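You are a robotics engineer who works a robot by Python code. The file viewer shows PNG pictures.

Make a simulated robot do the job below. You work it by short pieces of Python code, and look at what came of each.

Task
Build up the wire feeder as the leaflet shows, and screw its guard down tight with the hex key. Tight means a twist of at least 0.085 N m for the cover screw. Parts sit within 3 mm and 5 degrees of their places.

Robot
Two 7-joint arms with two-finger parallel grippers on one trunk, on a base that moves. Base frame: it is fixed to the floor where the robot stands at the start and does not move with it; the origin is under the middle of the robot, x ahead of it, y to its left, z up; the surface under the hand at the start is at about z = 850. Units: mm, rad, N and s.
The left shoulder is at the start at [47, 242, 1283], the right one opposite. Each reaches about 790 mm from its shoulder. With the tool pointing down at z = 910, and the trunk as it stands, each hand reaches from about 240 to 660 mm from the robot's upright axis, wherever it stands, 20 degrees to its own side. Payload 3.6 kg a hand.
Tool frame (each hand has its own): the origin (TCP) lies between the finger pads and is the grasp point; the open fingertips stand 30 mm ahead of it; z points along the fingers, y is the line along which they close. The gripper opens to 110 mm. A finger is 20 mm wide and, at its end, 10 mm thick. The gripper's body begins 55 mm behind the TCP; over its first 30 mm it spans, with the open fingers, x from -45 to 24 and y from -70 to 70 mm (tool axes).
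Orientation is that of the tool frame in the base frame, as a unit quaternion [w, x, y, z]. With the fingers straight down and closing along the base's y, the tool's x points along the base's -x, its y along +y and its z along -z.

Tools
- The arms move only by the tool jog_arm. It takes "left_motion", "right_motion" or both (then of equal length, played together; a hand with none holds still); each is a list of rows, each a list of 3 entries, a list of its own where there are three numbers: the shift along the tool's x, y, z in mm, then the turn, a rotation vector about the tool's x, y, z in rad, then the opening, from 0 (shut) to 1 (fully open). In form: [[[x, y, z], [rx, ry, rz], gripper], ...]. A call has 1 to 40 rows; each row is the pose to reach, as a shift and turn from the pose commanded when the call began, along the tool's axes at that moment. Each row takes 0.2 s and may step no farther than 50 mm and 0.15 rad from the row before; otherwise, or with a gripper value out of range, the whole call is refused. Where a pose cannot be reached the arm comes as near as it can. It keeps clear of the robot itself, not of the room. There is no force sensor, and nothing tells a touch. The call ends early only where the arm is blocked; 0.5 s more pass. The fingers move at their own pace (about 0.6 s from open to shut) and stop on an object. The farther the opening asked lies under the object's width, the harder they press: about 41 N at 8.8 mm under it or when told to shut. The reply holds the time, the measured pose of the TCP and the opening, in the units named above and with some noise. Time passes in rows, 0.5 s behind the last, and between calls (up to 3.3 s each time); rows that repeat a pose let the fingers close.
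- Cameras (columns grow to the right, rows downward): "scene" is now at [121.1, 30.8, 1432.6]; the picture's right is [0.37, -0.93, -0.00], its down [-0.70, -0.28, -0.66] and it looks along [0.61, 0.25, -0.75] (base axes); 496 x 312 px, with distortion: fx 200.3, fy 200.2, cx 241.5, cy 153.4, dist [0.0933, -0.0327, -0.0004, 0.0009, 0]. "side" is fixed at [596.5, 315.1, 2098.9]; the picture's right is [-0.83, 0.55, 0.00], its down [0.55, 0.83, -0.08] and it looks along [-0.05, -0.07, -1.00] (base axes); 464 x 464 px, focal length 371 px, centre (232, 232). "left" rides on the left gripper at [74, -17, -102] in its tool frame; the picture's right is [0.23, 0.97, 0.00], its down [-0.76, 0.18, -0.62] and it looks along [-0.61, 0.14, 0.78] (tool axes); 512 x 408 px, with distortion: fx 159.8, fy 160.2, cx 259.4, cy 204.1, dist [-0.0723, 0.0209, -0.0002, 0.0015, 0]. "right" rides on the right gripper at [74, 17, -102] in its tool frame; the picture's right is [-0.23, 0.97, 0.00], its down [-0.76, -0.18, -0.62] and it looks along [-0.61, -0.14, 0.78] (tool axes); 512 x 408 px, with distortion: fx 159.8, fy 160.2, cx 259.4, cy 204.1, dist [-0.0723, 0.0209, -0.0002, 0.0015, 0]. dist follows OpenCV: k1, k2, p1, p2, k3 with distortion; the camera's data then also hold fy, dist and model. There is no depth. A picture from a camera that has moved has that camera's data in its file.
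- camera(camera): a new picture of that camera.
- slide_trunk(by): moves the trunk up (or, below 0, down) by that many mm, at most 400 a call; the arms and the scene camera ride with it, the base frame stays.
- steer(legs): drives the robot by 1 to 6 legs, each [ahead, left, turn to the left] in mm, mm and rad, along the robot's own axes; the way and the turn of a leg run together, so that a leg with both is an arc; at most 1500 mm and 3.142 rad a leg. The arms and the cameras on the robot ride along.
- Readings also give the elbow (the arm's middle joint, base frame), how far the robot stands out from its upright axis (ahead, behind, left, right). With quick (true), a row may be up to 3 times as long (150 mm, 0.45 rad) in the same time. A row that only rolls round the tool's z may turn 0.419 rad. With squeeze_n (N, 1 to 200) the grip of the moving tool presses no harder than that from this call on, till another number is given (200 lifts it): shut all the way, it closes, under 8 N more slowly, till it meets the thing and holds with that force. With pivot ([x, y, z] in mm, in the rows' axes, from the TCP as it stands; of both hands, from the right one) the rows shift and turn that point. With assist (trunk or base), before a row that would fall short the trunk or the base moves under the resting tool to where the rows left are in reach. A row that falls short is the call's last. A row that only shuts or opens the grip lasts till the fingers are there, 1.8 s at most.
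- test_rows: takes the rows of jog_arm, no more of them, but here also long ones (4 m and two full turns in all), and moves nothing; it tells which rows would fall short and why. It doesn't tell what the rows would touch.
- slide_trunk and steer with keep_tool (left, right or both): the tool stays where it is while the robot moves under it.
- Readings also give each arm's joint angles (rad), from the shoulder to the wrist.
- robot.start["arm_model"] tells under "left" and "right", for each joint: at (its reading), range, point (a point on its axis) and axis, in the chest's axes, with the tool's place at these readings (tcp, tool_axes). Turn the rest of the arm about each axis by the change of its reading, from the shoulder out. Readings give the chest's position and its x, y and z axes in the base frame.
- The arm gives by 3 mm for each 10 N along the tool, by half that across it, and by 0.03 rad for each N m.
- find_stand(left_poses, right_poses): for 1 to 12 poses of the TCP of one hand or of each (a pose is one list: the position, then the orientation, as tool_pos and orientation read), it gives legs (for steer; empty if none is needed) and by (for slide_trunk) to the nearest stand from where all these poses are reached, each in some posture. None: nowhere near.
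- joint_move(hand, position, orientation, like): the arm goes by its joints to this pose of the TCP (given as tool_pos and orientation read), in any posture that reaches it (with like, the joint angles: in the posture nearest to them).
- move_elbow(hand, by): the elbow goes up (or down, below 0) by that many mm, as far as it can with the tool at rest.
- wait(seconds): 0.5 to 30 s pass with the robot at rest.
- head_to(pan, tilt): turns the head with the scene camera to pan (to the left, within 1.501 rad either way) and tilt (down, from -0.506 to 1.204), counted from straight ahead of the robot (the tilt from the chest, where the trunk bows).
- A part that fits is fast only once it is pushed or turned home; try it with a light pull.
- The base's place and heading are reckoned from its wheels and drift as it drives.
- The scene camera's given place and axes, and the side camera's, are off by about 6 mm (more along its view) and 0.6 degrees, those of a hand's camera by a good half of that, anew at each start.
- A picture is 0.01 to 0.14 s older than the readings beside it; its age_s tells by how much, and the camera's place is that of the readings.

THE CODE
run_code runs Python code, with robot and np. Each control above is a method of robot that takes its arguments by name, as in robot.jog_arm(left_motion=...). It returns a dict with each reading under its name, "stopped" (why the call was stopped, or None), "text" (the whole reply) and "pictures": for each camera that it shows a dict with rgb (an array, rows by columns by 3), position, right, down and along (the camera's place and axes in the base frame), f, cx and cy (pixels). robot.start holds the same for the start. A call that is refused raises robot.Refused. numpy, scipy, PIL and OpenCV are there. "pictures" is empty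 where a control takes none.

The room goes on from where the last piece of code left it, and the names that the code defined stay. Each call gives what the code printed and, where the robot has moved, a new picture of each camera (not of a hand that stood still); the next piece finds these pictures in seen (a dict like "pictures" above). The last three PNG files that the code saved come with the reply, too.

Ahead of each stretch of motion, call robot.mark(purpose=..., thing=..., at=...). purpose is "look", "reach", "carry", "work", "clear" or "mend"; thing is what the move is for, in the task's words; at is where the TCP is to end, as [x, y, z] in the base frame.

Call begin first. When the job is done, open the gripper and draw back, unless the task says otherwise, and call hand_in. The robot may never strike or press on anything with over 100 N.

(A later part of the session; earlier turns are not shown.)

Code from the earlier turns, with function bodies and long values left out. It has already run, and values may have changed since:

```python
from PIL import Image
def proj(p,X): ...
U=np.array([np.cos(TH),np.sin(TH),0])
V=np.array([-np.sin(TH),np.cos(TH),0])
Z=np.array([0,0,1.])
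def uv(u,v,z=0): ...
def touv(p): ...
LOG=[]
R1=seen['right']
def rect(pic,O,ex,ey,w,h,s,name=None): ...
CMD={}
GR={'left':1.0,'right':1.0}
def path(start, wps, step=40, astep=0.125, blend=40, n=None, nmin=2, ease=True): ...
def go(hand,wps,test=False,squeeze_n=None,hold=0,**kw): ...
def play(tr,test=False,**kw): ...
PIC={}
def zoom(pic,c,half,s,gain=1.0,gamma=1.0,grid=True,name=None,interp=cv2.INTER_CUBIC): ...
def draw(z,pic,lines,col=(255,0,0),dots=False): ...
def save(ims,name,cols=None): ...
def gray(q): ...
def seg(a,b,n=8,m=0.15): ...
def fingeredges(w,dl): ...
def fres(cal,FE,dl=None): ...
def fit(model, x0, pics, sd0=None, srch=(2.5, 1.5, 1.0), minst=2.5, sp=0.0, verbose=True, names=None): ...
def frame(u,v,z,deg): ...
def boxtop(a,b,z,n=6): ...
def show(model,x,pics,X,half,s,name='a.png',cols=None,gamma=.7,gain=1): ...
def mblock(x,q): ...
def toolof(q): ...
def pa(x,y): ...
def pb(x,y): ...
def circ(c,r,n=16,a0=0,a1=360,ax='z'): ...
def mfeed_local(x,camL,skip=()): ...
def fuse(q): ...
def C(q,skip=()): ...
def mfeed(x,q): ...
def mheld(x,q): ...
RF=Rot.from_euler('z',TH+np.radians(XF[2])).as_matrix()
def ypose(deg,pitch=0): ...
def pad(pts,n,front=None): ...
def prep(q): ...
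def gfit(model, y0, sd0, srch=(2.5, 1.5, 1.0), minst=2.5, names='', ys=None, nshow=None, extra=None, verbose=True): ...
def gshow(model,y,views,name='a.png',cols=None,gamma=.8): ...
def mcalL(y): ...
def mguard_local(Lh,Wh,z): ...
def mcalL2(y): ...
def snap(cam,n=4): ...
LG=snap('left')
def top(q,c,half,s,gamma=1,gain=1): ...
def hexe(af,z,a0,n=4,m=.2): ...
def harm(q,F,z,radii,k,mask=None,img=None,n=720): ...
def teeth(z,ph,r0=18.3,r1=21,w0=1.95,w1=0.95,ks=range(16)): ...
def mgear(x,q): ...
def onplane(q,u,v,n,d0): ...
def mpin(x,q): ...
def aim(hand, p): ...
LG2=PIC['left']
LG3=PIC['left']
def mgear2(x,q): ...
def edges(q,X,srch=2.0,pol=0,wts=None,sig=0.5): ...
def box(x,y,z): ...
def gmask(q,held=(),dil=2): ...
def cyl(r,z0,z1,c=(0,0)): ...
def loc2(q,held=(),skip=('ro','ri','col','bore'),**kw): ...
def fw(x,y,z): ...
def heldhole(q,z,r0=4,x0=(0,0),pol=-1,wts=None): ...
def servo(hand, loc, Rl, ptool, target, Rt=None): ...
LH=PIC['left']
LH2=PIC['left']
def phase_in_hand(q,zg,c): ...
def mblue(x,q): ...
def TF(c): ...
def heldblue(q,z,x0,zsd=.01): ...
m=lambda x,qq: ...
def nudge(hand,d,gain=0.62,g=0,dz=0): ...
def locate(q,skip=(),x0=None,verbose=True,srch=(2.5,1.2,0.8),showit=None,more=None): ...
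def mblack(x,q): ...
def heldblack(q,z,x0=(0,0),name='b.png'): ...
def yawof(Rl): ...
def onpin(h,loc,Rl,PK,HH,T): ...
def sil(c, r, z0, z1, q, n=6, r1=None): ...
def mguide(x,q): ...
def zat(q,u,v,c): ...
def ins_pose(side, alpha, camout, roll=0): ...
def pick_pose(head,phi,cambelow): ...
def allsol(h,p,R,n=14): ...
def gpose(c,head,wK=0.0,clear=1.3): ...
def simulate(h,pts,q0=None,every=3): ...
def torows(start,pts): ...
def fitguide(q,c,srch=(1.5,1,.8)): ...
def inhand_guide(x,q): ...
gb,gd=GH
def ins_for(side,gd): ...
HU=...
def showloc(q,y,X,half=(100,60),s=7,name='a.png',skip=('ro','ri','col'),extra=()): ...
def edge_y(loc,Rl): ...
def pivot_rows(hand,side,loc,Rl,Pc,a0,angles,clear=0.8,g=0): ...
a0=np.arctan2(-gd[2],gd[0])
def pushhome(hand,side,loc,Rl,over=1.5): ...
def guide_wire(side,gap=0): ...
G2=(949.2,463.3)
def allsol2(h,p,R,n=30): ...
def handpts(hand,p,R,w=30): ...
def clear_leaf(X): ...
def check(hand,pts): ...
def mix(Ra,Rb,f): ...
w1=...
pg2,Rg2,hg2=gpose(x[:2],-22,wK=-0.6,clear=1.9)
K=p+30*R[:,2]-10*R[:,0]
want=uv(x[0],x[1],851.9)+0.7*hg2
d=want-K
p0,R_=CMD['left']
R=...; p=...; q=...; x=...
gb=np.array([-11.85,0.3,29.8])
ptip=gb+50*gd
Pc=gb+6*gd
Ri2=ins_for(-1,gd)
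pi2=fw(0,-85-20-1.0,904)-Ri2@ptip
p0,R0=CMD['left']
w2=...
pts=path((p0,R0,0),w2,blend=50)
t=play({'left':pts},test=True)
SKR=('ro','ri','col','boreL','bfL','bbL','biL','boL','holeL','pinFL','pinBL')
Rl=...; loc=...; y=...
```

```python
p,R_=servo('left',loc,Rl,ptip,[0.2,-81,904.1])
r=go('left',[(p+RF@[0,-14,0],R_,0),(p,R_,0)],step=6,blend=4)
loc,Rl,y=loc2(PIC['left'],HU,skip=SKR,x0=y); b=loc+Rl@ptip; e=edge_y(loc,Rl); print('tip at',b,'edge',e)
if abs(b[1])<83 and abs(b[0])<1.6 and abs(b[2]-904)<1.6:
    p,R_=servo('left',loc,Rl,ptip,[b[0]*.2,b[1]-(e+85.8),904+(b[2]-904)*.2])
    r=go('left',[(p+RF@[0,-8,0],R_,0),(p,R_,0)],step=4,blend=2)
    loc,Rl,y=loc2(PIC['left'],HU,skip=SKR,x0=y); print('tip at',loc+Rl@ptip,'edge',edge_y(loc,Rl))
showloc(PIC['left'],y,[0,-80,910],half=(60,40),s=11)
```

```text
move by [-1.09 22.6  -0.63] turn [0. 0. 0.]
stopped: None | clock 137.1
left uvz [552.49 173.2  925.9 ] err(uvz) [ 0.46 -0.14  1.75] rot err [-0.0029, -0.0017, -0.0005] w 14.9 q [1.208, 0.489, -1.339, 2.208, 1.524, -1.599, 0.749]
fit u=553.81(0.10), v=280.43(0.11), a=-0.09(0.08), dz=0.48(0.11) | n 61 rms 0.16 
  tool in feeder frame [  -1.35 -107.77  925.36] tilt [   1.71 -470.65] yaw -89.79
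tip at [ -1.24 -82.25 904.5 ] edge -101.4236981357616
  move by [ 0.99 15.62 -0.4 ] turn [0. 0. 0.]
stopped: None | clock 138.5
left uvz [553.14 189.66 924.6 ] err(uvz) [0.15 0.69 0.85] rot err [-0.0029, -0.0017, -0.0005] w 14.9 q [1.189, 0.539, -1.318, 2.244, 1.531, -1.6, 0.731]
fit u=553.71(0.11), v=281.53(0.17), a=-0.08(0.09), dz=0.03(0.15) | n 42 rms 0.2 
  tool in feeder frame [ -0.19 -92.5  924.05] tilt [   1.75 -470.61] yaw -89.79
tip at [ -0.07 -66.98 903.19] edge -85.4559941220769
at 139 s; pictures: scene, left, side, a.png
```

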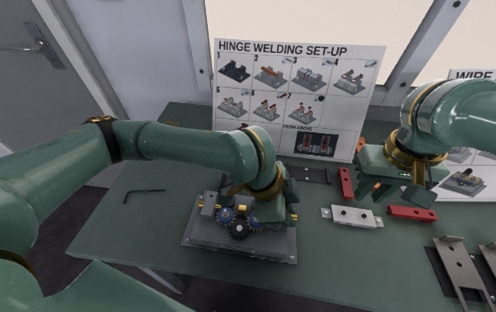

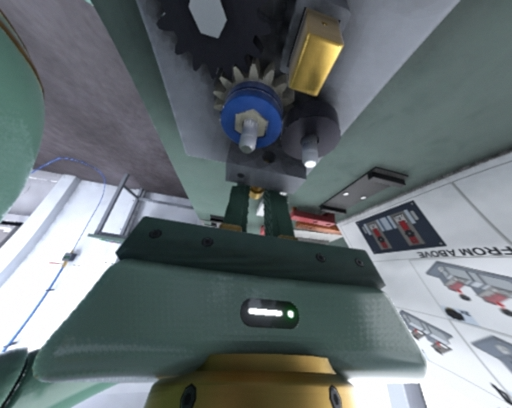

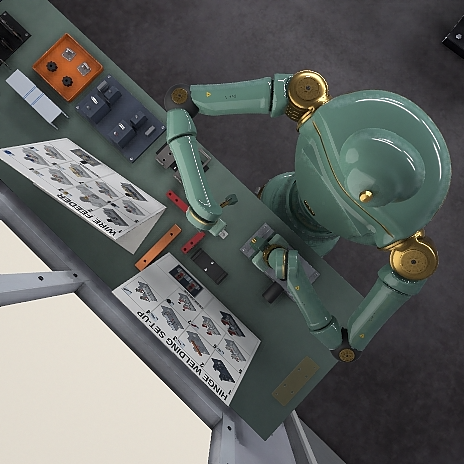

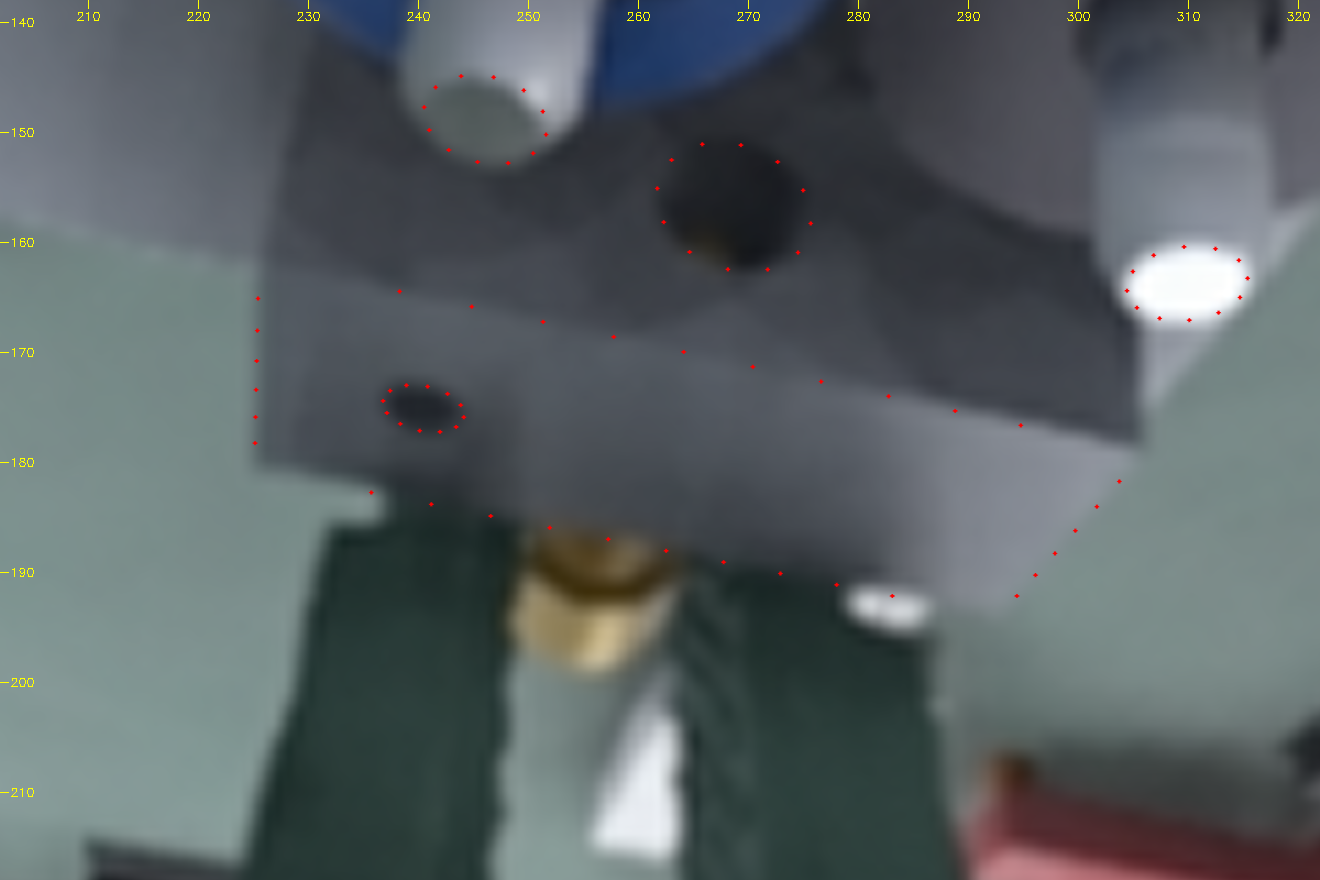

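```python
pts=pivot_rows('left',-1,loc,Rl,Pc,a0,np.linspace(a0,0,9)[1:]); print(touv(pts[-1][1][:,2]),touv(pts[-1][0]))
pr=path((*CMD['right'],GR['right']),[(uv(604,-5,960),ypose(0),0.2)],n=len(pts))
t=play({'left':pts,'right':pr},test=True)
if 'every row' in t['text']:
    r=play({'left':pts,'right':pr},squeeze_n=5)
    loc,Rl,y=loc2(PIC['left'],[cyl(12,18,36,(-3,0)),box([0,40],[-6,6],[20,34])],skip=SKR,x0=y); print('head middle at',loc+Rl@Pc,'edge',edge_y(loc,Rl))
    showloc(PIC['left'],y,[0,-80,910],half=(60,45),s=11)
```

```text
[-0.  0. -1.] [552.83 185.72 930.64]
every row is in reach
stopped: None | clock 140.5
left uvz [552.64 185.67 931.7 ] err(uvz) [-0.19 -0.05  1.06] rot err [0.0037, 0.0047, -0.0005] w 15.4 q [1.566, 0.26, -1.578, 1.995, 2.042, -1.944, 1.026]
right uvz [603.12  -3.99 959.4 ] err(uvz) [-0.88  1.01 -0.6 ] rot err [-0.0022, 0.0018, 0.0024] w 22.8 q [1.67, 0.733, -1.567, 1.948, 2.121, -1.887, 1.588]
fit u=553.23(0.09), v=280.32(0.08), a=-0.05(0.08), dz=-0.07(0.24) | n 49 rms 0.14 
  tool in feeder frame [ -0.16 -95.43 932.27] tilt [-3.32  4.07] yaw -89.86
head middle at [   0.05 -101.86  905.25] edge -85.36017790553946
at 141 s; pictures: scene, right, left, side, a.png
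```

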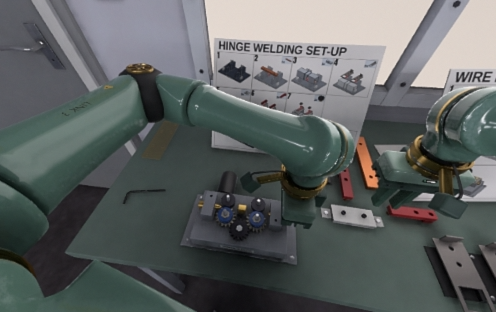

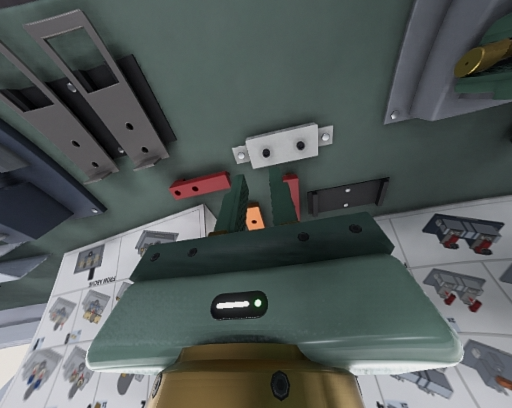

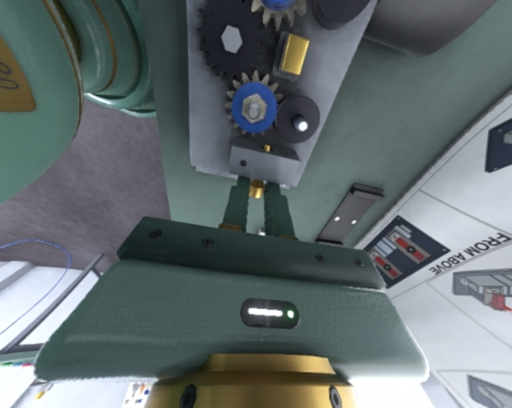

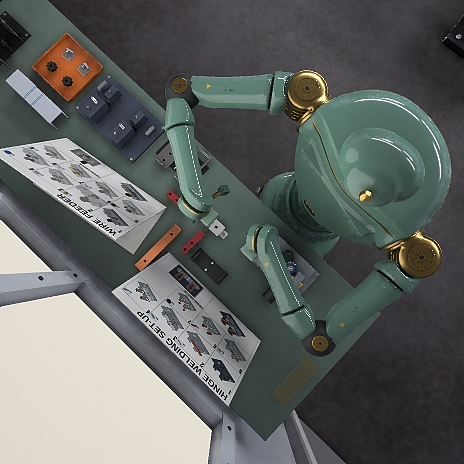

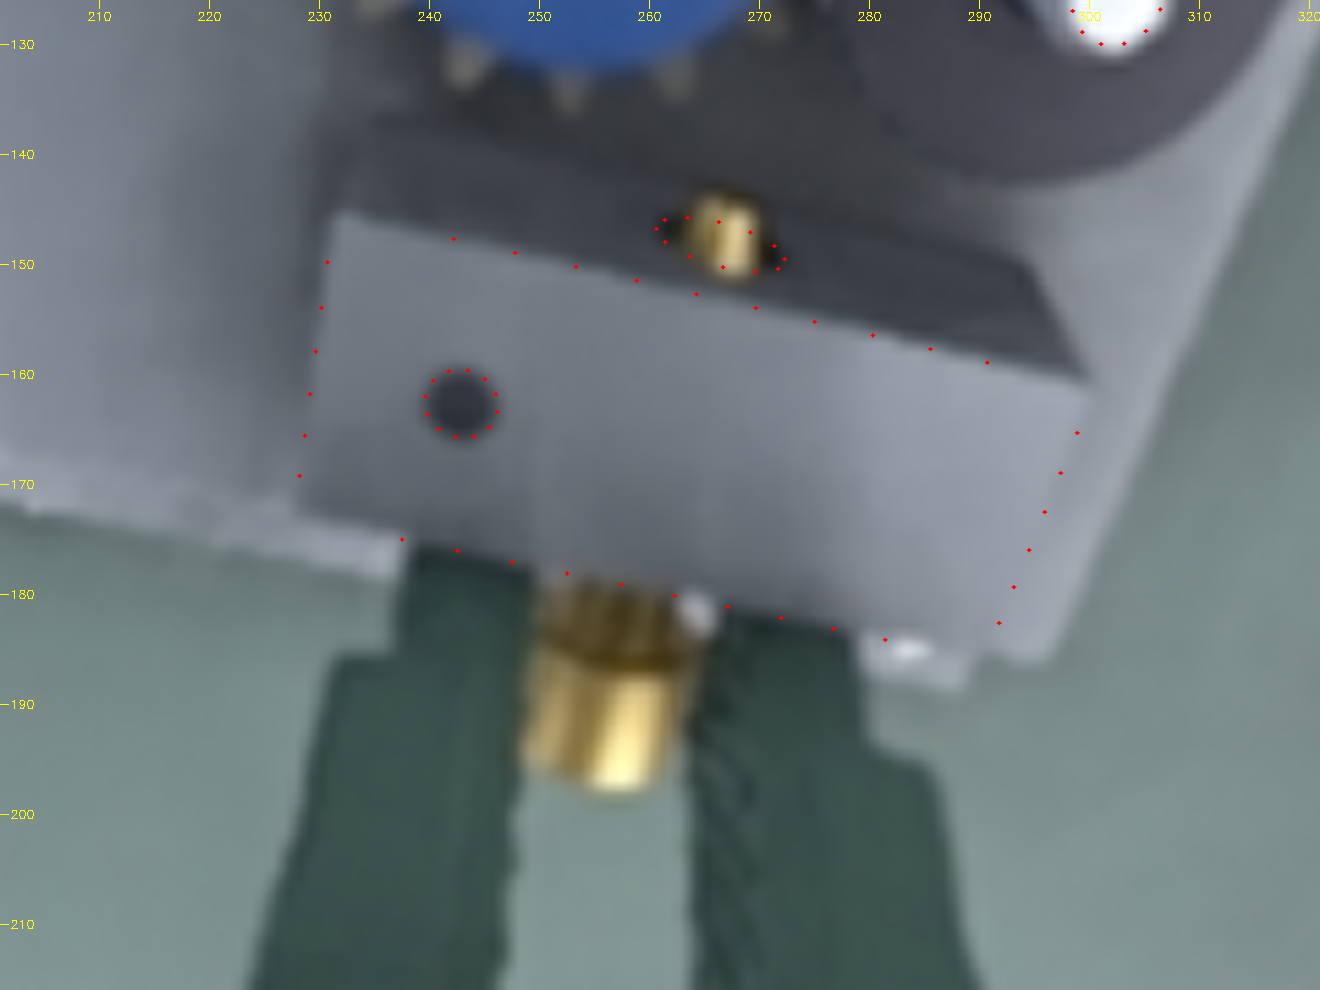

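```python
import inspect
robot.mark(purpose="work",thing="second guide tube",at=fw(0,-107,929.5).tolist())
r=pushhome('left',-1,loc,Rl)
loc,Rl,y=loc2(PIC['left'],[box([10,45],[-9,9],[17,34])],skip=SKR,x0=y); print(edge_y(loc,Rl))
showloc(PIC['left'],y,[0,-72,910],half=(60,48),s=11,extra=guide_wire(-1))
```

```text
stopped: None | clock 144.6
left uvz [552.31 175.09 928.3 ] err(uvz) [-0.71 -0.49  0.43] rot err [-0.0012, -0.0016, 0.001] w 0.2 q [1.546, 0.227, -1.574, 1.955, 2.021, -1.944, 1.019]
fit u=551.99(0.08), v=281.12(0.05), a=-0.04(0.07), dz=-0.63(0.21) | n 55 rms 0.22 
  tool in feeder frame [   0.25 -106.46  928.13] tilt [ 0.01 -1.61] yaw -89.77
-96.47859651596727
at 145 s; pictures: scene, left, side, a.png
```

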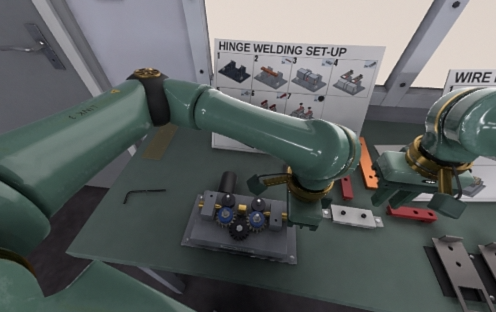

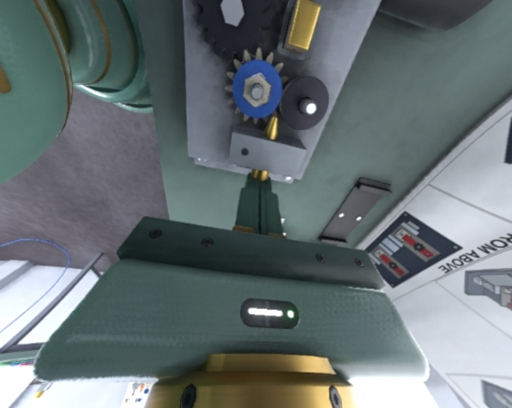

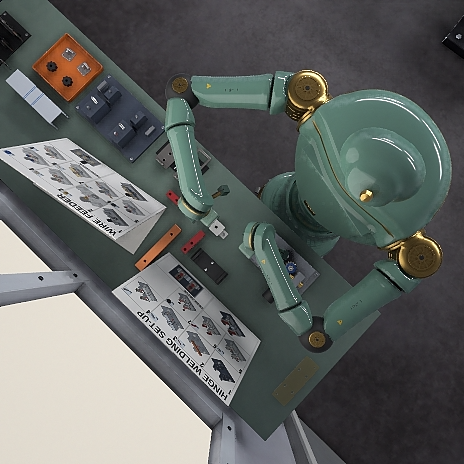

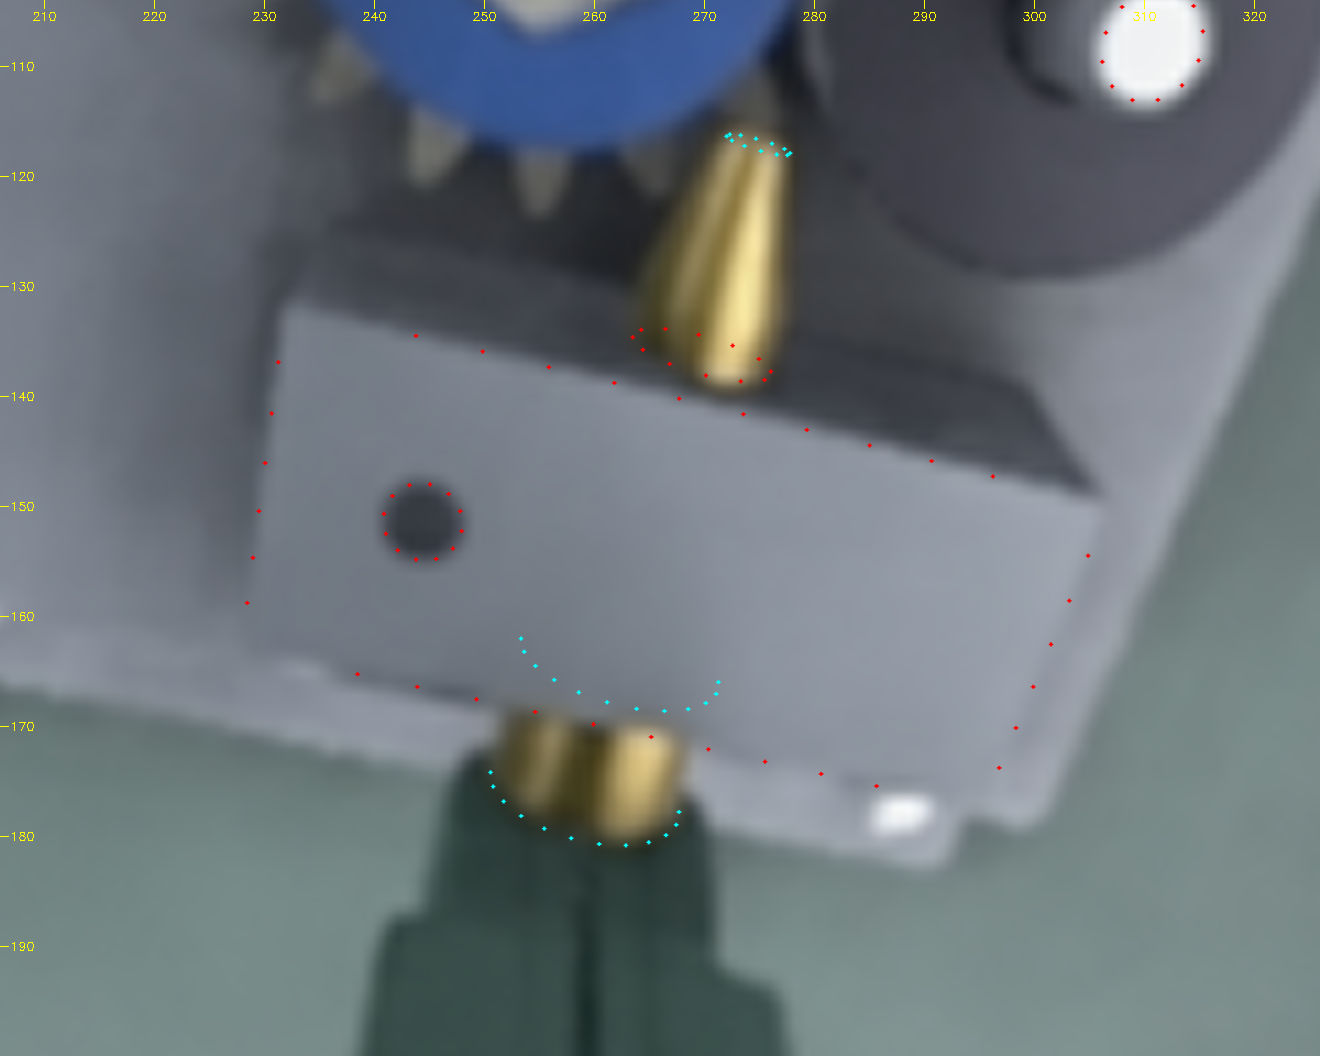

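```python
import os; print(os.listdir('.'))
for n in ['LG','LG2','LG3','LH','LH2','L1','FE5','FE6','BL2','BL3','H1','H2','R1']:
    q=globals()[n]; print(n,q.get('cam'),touv(q['position']).round(0),np.round([q['along']@U,q['along']@V,q['along'][2]],2))
```

```text
['now.json', '.link', '.new', 'a.png', '.mark', 'c.png', '.shown', 'printed.txt', 'pics', 'b.png']
LG left [ 685.  536. 1066.] [ 0.53 -0.33 -0.78]
LG2 left [ 688.  494. 1012.] [ 0.6  -0.17 -0.78]
LG3 left [688. 496. 993.] [ 0.6  -0.17 -0.79]
LH left [ 870.  572. 1047.] [ 0.16 -0.6  -0.78]
LH2 left [881. 558. 993.] [ 0.11 -0.61 -0.78]
L1 left [ 523.  561. 1198.] [ 0.62  0.   -0.78]
FE5 left [ 596.  501. 1108.] [ 0.19 -0.59 -0.78]
FE6 right [ 524.  156. 1088.] [ 0.62  0.02 -0.78]
BL2 right [ 462.   36. 1020.] [ 0.51  0.36 -0.78]
BL3 right [465.  38. 986.] [ 0.51  0.35 -0.78]
H1 None [ 361.  258. 1322.] [ 0.65  0.1  -0.75]
H2 scene [ 360.  257. 1323.] [ 0.65  0.1  -0.75]
R1 None [ 531. -160. 1193.] [ 0.56 -0.27 -0.78]
at 145 s; pictures: none, as the robot has not moved
```

```python
print(os.listdir('pics')[:10], len(os.listdir('pics')), len(LOG))
ims=[]
for q in [LG,LG2,LG3,LH,LH2]:
    c=C(q)
    im=rect(c,uv(785.7+105,582+45,853),-V,-U,90,210,4)
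    ims.append((255*np.clip(im*1.5/255,0,1)**.8).astype(np.uint8))
save(ims,'a.png')
Image.fromarray(np.asarray(R1['rgb'])).resize((1536,1224),Image.LANCZOS).save('b.png')
```

```text
['213_right.png', '222_right.json', '136_right.png', '220_scene.json', '001_scene.png', '124_side.json', '178_left.png', '312_left.png', '088_left.png', '265_left.png'] 1106 84
at 145 s; pictures: a.png, b.png
```

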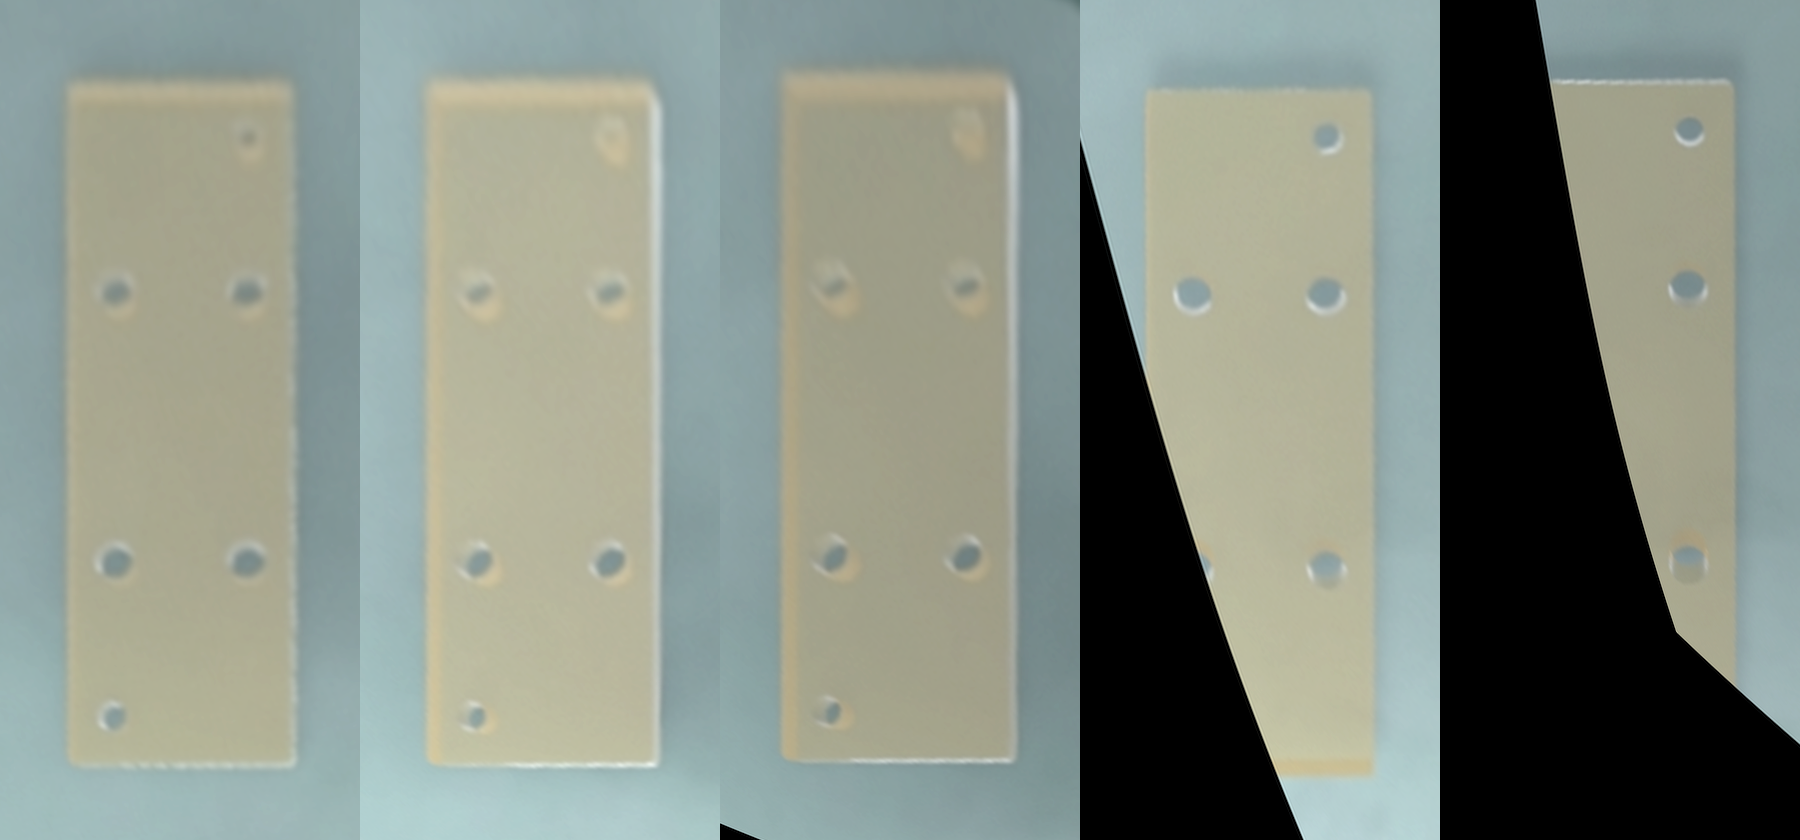

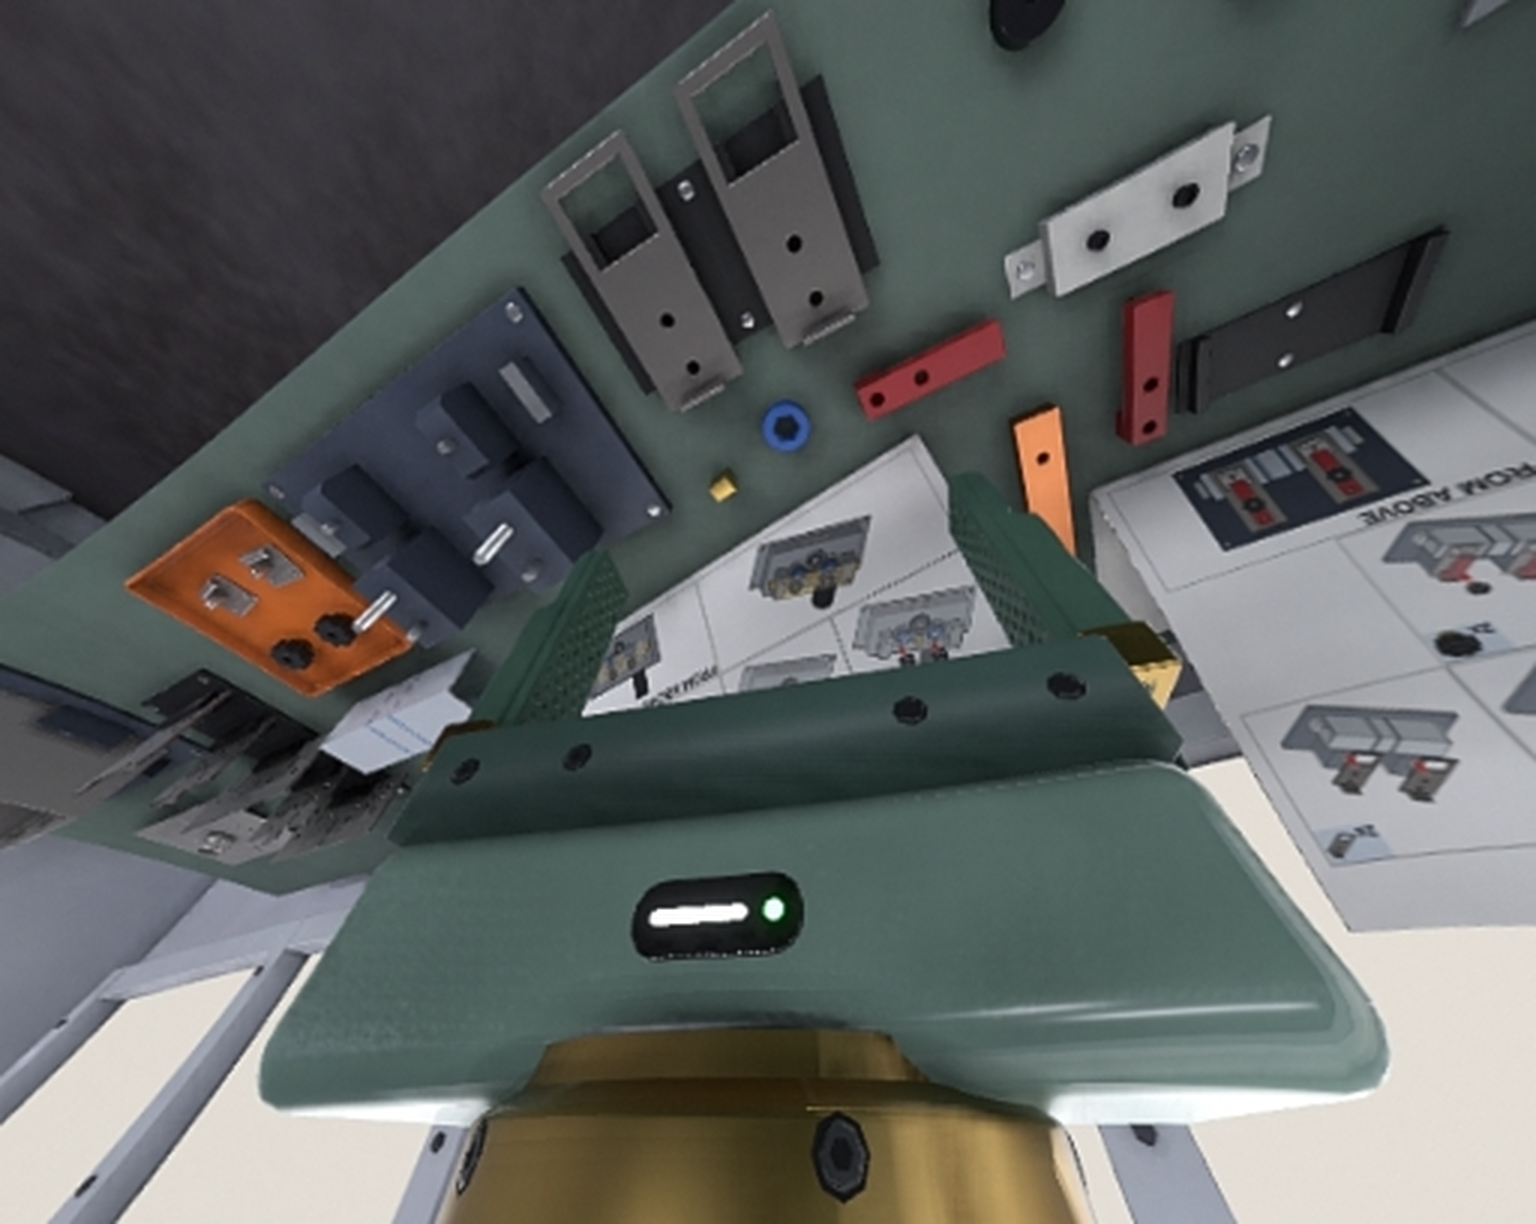

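```python
import json,glob
for n in ['S','H','L0','S1','Ht','Lt','FC','FA','FB','FD','BL1','FE1','FE2','FE3','FE4','GA','GB','GC']:
    q=globals()[n]
    try: print(n,q.get('cam'),touv(q['position']).round(0),np.round([q['along']@U,q['along']@V,q['along'][2]],2),q['rgb'].shape)
    except Exception as e: print(n,e)
save([np.asarray(Image.fromarray(np.asarray(globals()[n]['rgb'])).resize((992,624),Image.LANCZOS)) for n in ['H','H1','H2']]+[np.asarray(Image.fromarray(np.asarray(PIC['right']['rgb'])).resize((783,624),Image.LANCZOS))],'a.png',2)
```

```text
S None [ 651.  176. 2099.] [-0.06 -0.06 -1.  ] (464, 464, 3)
H None [ 125.    3. 1433.] [ 0.65  0.11 -0.75] (312, 496, 3)
L0 left [ 325.  299. 1309.] [ 0.62  0.01 -0.78] (408, 512, 3)
S1 None [ 651.  176. 2099.] [-0.06 -0.06 -1.  ] (464, 464, 3)
Ht scene [ 162.   -5. 1322.] [ 0.65  0.11 -0.75] (312, 496, 3)
Lt left [ 322.  300. 1198.] [ 0.63  0.01 -0.78] (408, 512, 3)
FC right [ 479.  299. 1044.] [ 0.61 -0.14 -0.78] (408, 512, 3)
FA right [ 499.  218. 1093.] [ 0.61 -0.14 -0.78] (408, 512, 3)
FB right [ 477.  300. 1060.] [ 0.61 -0.14 -0.78] (408, 512, 3)
FD right [ 495.  186. 1104.] [ 0.61 -0.14 -0.78] (408, 512, 3)
BL1 right [ 548. -183. 1052.] [ 0.61 -0.14 -0.78] (408, 512, 3)
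FE1 left [ 529.  375. 1096.] [ 0.58 -0.23 -0.78] (408, 512, 3)
FE2 left [ 542.  435. 1099.] [ 0.47 -0.41 -0.78] (408, 512, 3)
FE3 right [ 484.  257. 1076.] [ 0.43  0.46 -0.78] (408, 512, 3)
FE4 right [ 486.  194. 1077.] [ 0.4   0.47 -0.78] (408, 512, 3)
GA left [ 821.  591. 1018.] [ 0.4  -0.14 -0.9 ] (408, 512, 3)
GB left [854. 593. 990.] [ 0.4  -0.14 -0.9 ] (408, 512, 3)
GC left [852. 592. 988.] [ 0.41 -0.14 -0.9 ] (408, 512, 3)
Traceback (most recent call last):
  File "code91", line 6, in <module>
    save([np.asarray(Image.fromarray(np.asarray(globals()[n]['rgb'])).resize((992,624),Image.LANCZOS)) for n in ['H','H1','H2']]+[np.asarray(Image.fromarray(np.asarray(PIC['right']['rgb'])).resize((783,624),Image.LANCZOS))],'a.png',2)
                     ~~~~~~~~~~~~~~~^^^^^^^^^^^^^^^^^^^^^^^^^^^^^^^^^
TypeError: Cannot handle this data type: (1, 1, 3), <f8
at 145 s; pictures: none, as the robot has not moved
```

```python
u8=lambda a:np.clip(np.asarray(a),0,255).astype(np.uint8)
big=lambda q,w,h:np.asarray(Image.fromarray(u8(q['rgb'])).resize((w,h),Image.LANCZOS))
save([big(globals()[n],992,624) for n in ['H','H1','Ht']]+[big(PIC['right'],783,624)],'a.png',2)
```

```text
at 145 s; pictures: a.png
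```

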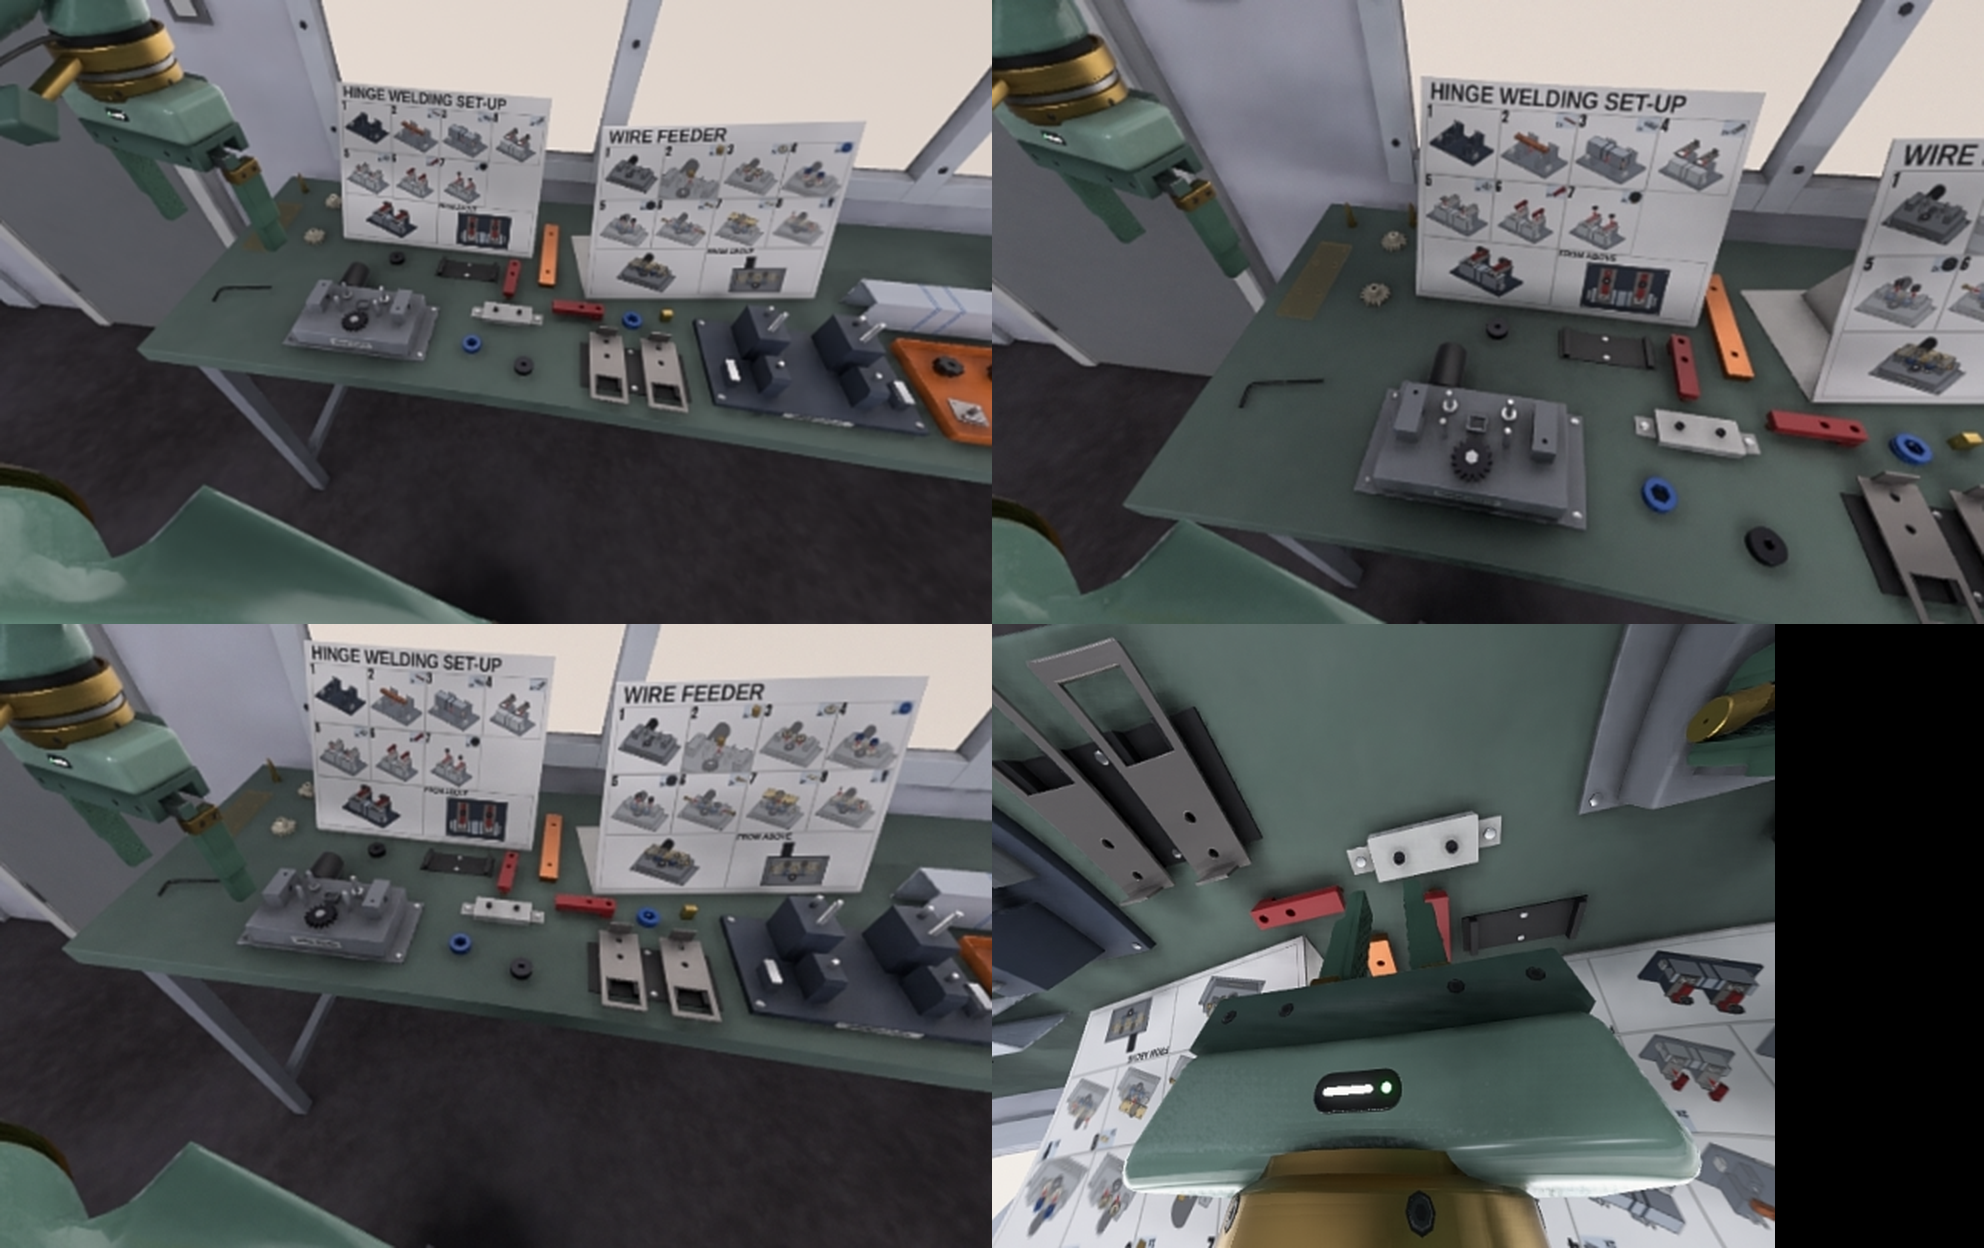

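```python
def gholes(z,r1=4.6,r2=3.6,n=16):
    return [circ([sx*34,sy*16.5,z],r1,n) for sx in(1,-1) for sy in(1,-1)]+[circ([s*73,-s*17,z],r2,n) for s in(1,-1)]
zs=[]
for q in [LG2,LH]:
    c=C(q); F=frame(785.7,582,0,0.1)
    z=zoom(c,proj(c,F([0,0,854]))[0],(90,80),5,gamma=.8,gain=1.3)
    draw(z,c,[F(h) for h in gholes(854)],dots=True)
    draw(z,c,[F(e if not isinstance(e,tuple) else e[0]) for e in boxtop(85,28,854,10)],dots=True,col=(0,0,255))
    zs.append(z)
save(zs,'a.png')
```

```text
at 145 s; pictures: a.png
```

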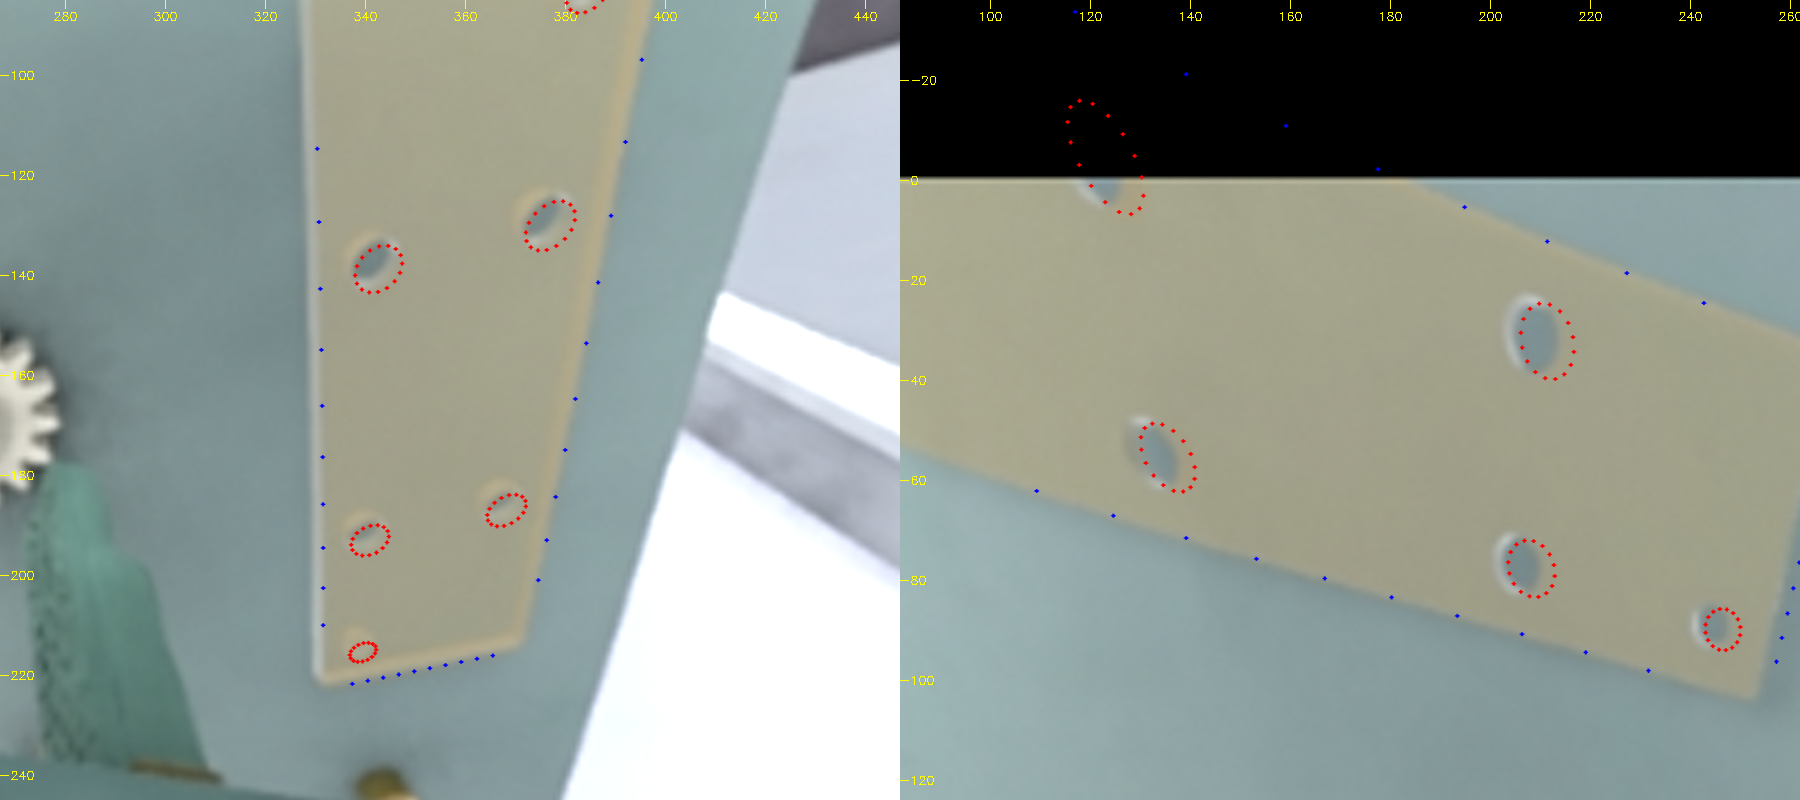

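```python
p0,R0=CMD['left']
wps=[(p0-V*12+Z*4,R0,0),(p0-V*12+Z*62,R0,0.05),(uv(620,400,995),ypose(-45),0.4),(uv(720,572,975),ypose(0),0.72),(uv(784.5,581.5,915),ypose(0),0.72)]
pts=path((*CMD['left'],GR['left']),wps,step=42,blend=50)
print(len(pts)); check('left',pts); play({'left':pts},test=True)
print([touv(p).round(0).tolist() for p,R,g in pts[:5]])
```

```text
19
leaflet [197, 214, 216, 207, 196, 186, 177, 169, 160, 149, 138, 127, 116, 112, 109, 85, 93, 96, 98]
lowest [909, 946, 960, 961, 962, 963, 963, 964, 964, 962, 959, 956, 953, 950, 946, 934, 912, 893, 885] max u 832
every row is in reach
[[553.0, 164.0, 939.0], [554.0, 166.0, 976.0], [560.0, 188.0, 990.0], [570.0, 223.0, 991.0], [580.0, 259.0, 992.0]]
at 145 s; pictures: scene, side
```

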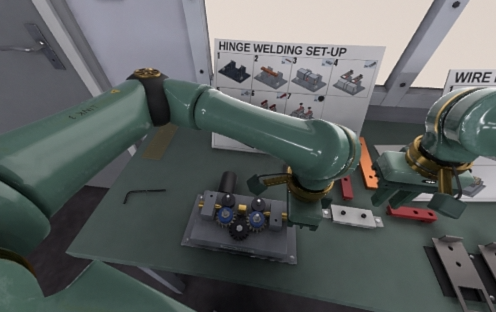

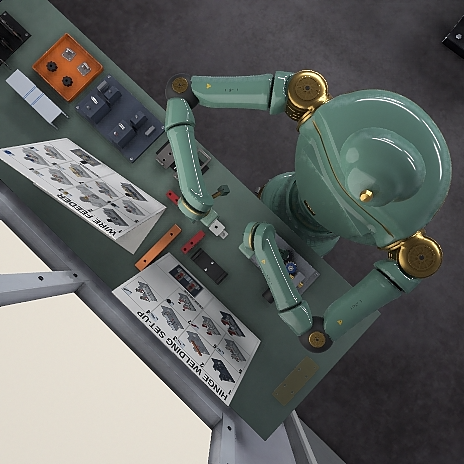

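```python
robot.mark(purpose="reach",thing="guard",at=uv(784.5,581.5,915).tolist())
r=play({'left':pts},squeeze_n=30)
GD1=PIC['left']
c=C(GD1); c['mask']=gmask(GD1)
def mg(x,q):
    F=frame(x[0],x[1],0,x[2]); cam=np.linalg.solve(np.array([F([1,0,0])[0]-F([0,0,0])[0],F([0,1,0])[0]-F([0,0,0])[0],Z]).T,q['position']-F([0,0,0])[0])
    a,b=85,x[3]; cs=[[a,b],[-a,b],[-a,-b],[a,-b]]; out=[]
    vis=[cam[1]>b,cam[0]<-a,cam[1]<-b,cam[0]>a]
    for i in range(4):
        z=x[4] if vis[i] else x[4]+3
        out.append((F(seg(cs[i]+[z],cs[(i+1)%4]+[z],14,0.06)),1,(1,0,-1)))
    return out
xg=fit(mg,[784.5,581.5,.1,28,850],[c],sd0=[3,3,1,.3,.5],srch=(3,1.5,1),names='u v a b z')
z=zoom(c,(256,130),(130,125),5,gamma=.8); F=frame(xg[0],xg[1],0,xg[2]); draw(z,c,[m[0] for m in mg(xg,c)],dots=True); draw(z,c,[F(h) for h in gholes(xg[4]+3)],dots=True,col=(0,0,255)); save([z],'a.png')
```

```text
stopped: None | clock 148.9
left uvz [783.85 580.97 913.9 ] err(uvz) [-0.65 -0.53 -1.1 ] rot err [-0.0004, 0.004, 0.0024] w 79.1 q [1.578, 1.168, -1.581, 1.531, 2.04, -1.709, 1.117]
fit u=785.07(0.06), v=580.83(0.08), a=0.09(0.09), b=28.18(0.08), z=851.29(0.18) | n 56 rms 0.08
at 149 s; pictures: scene, left, side, a.png
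```

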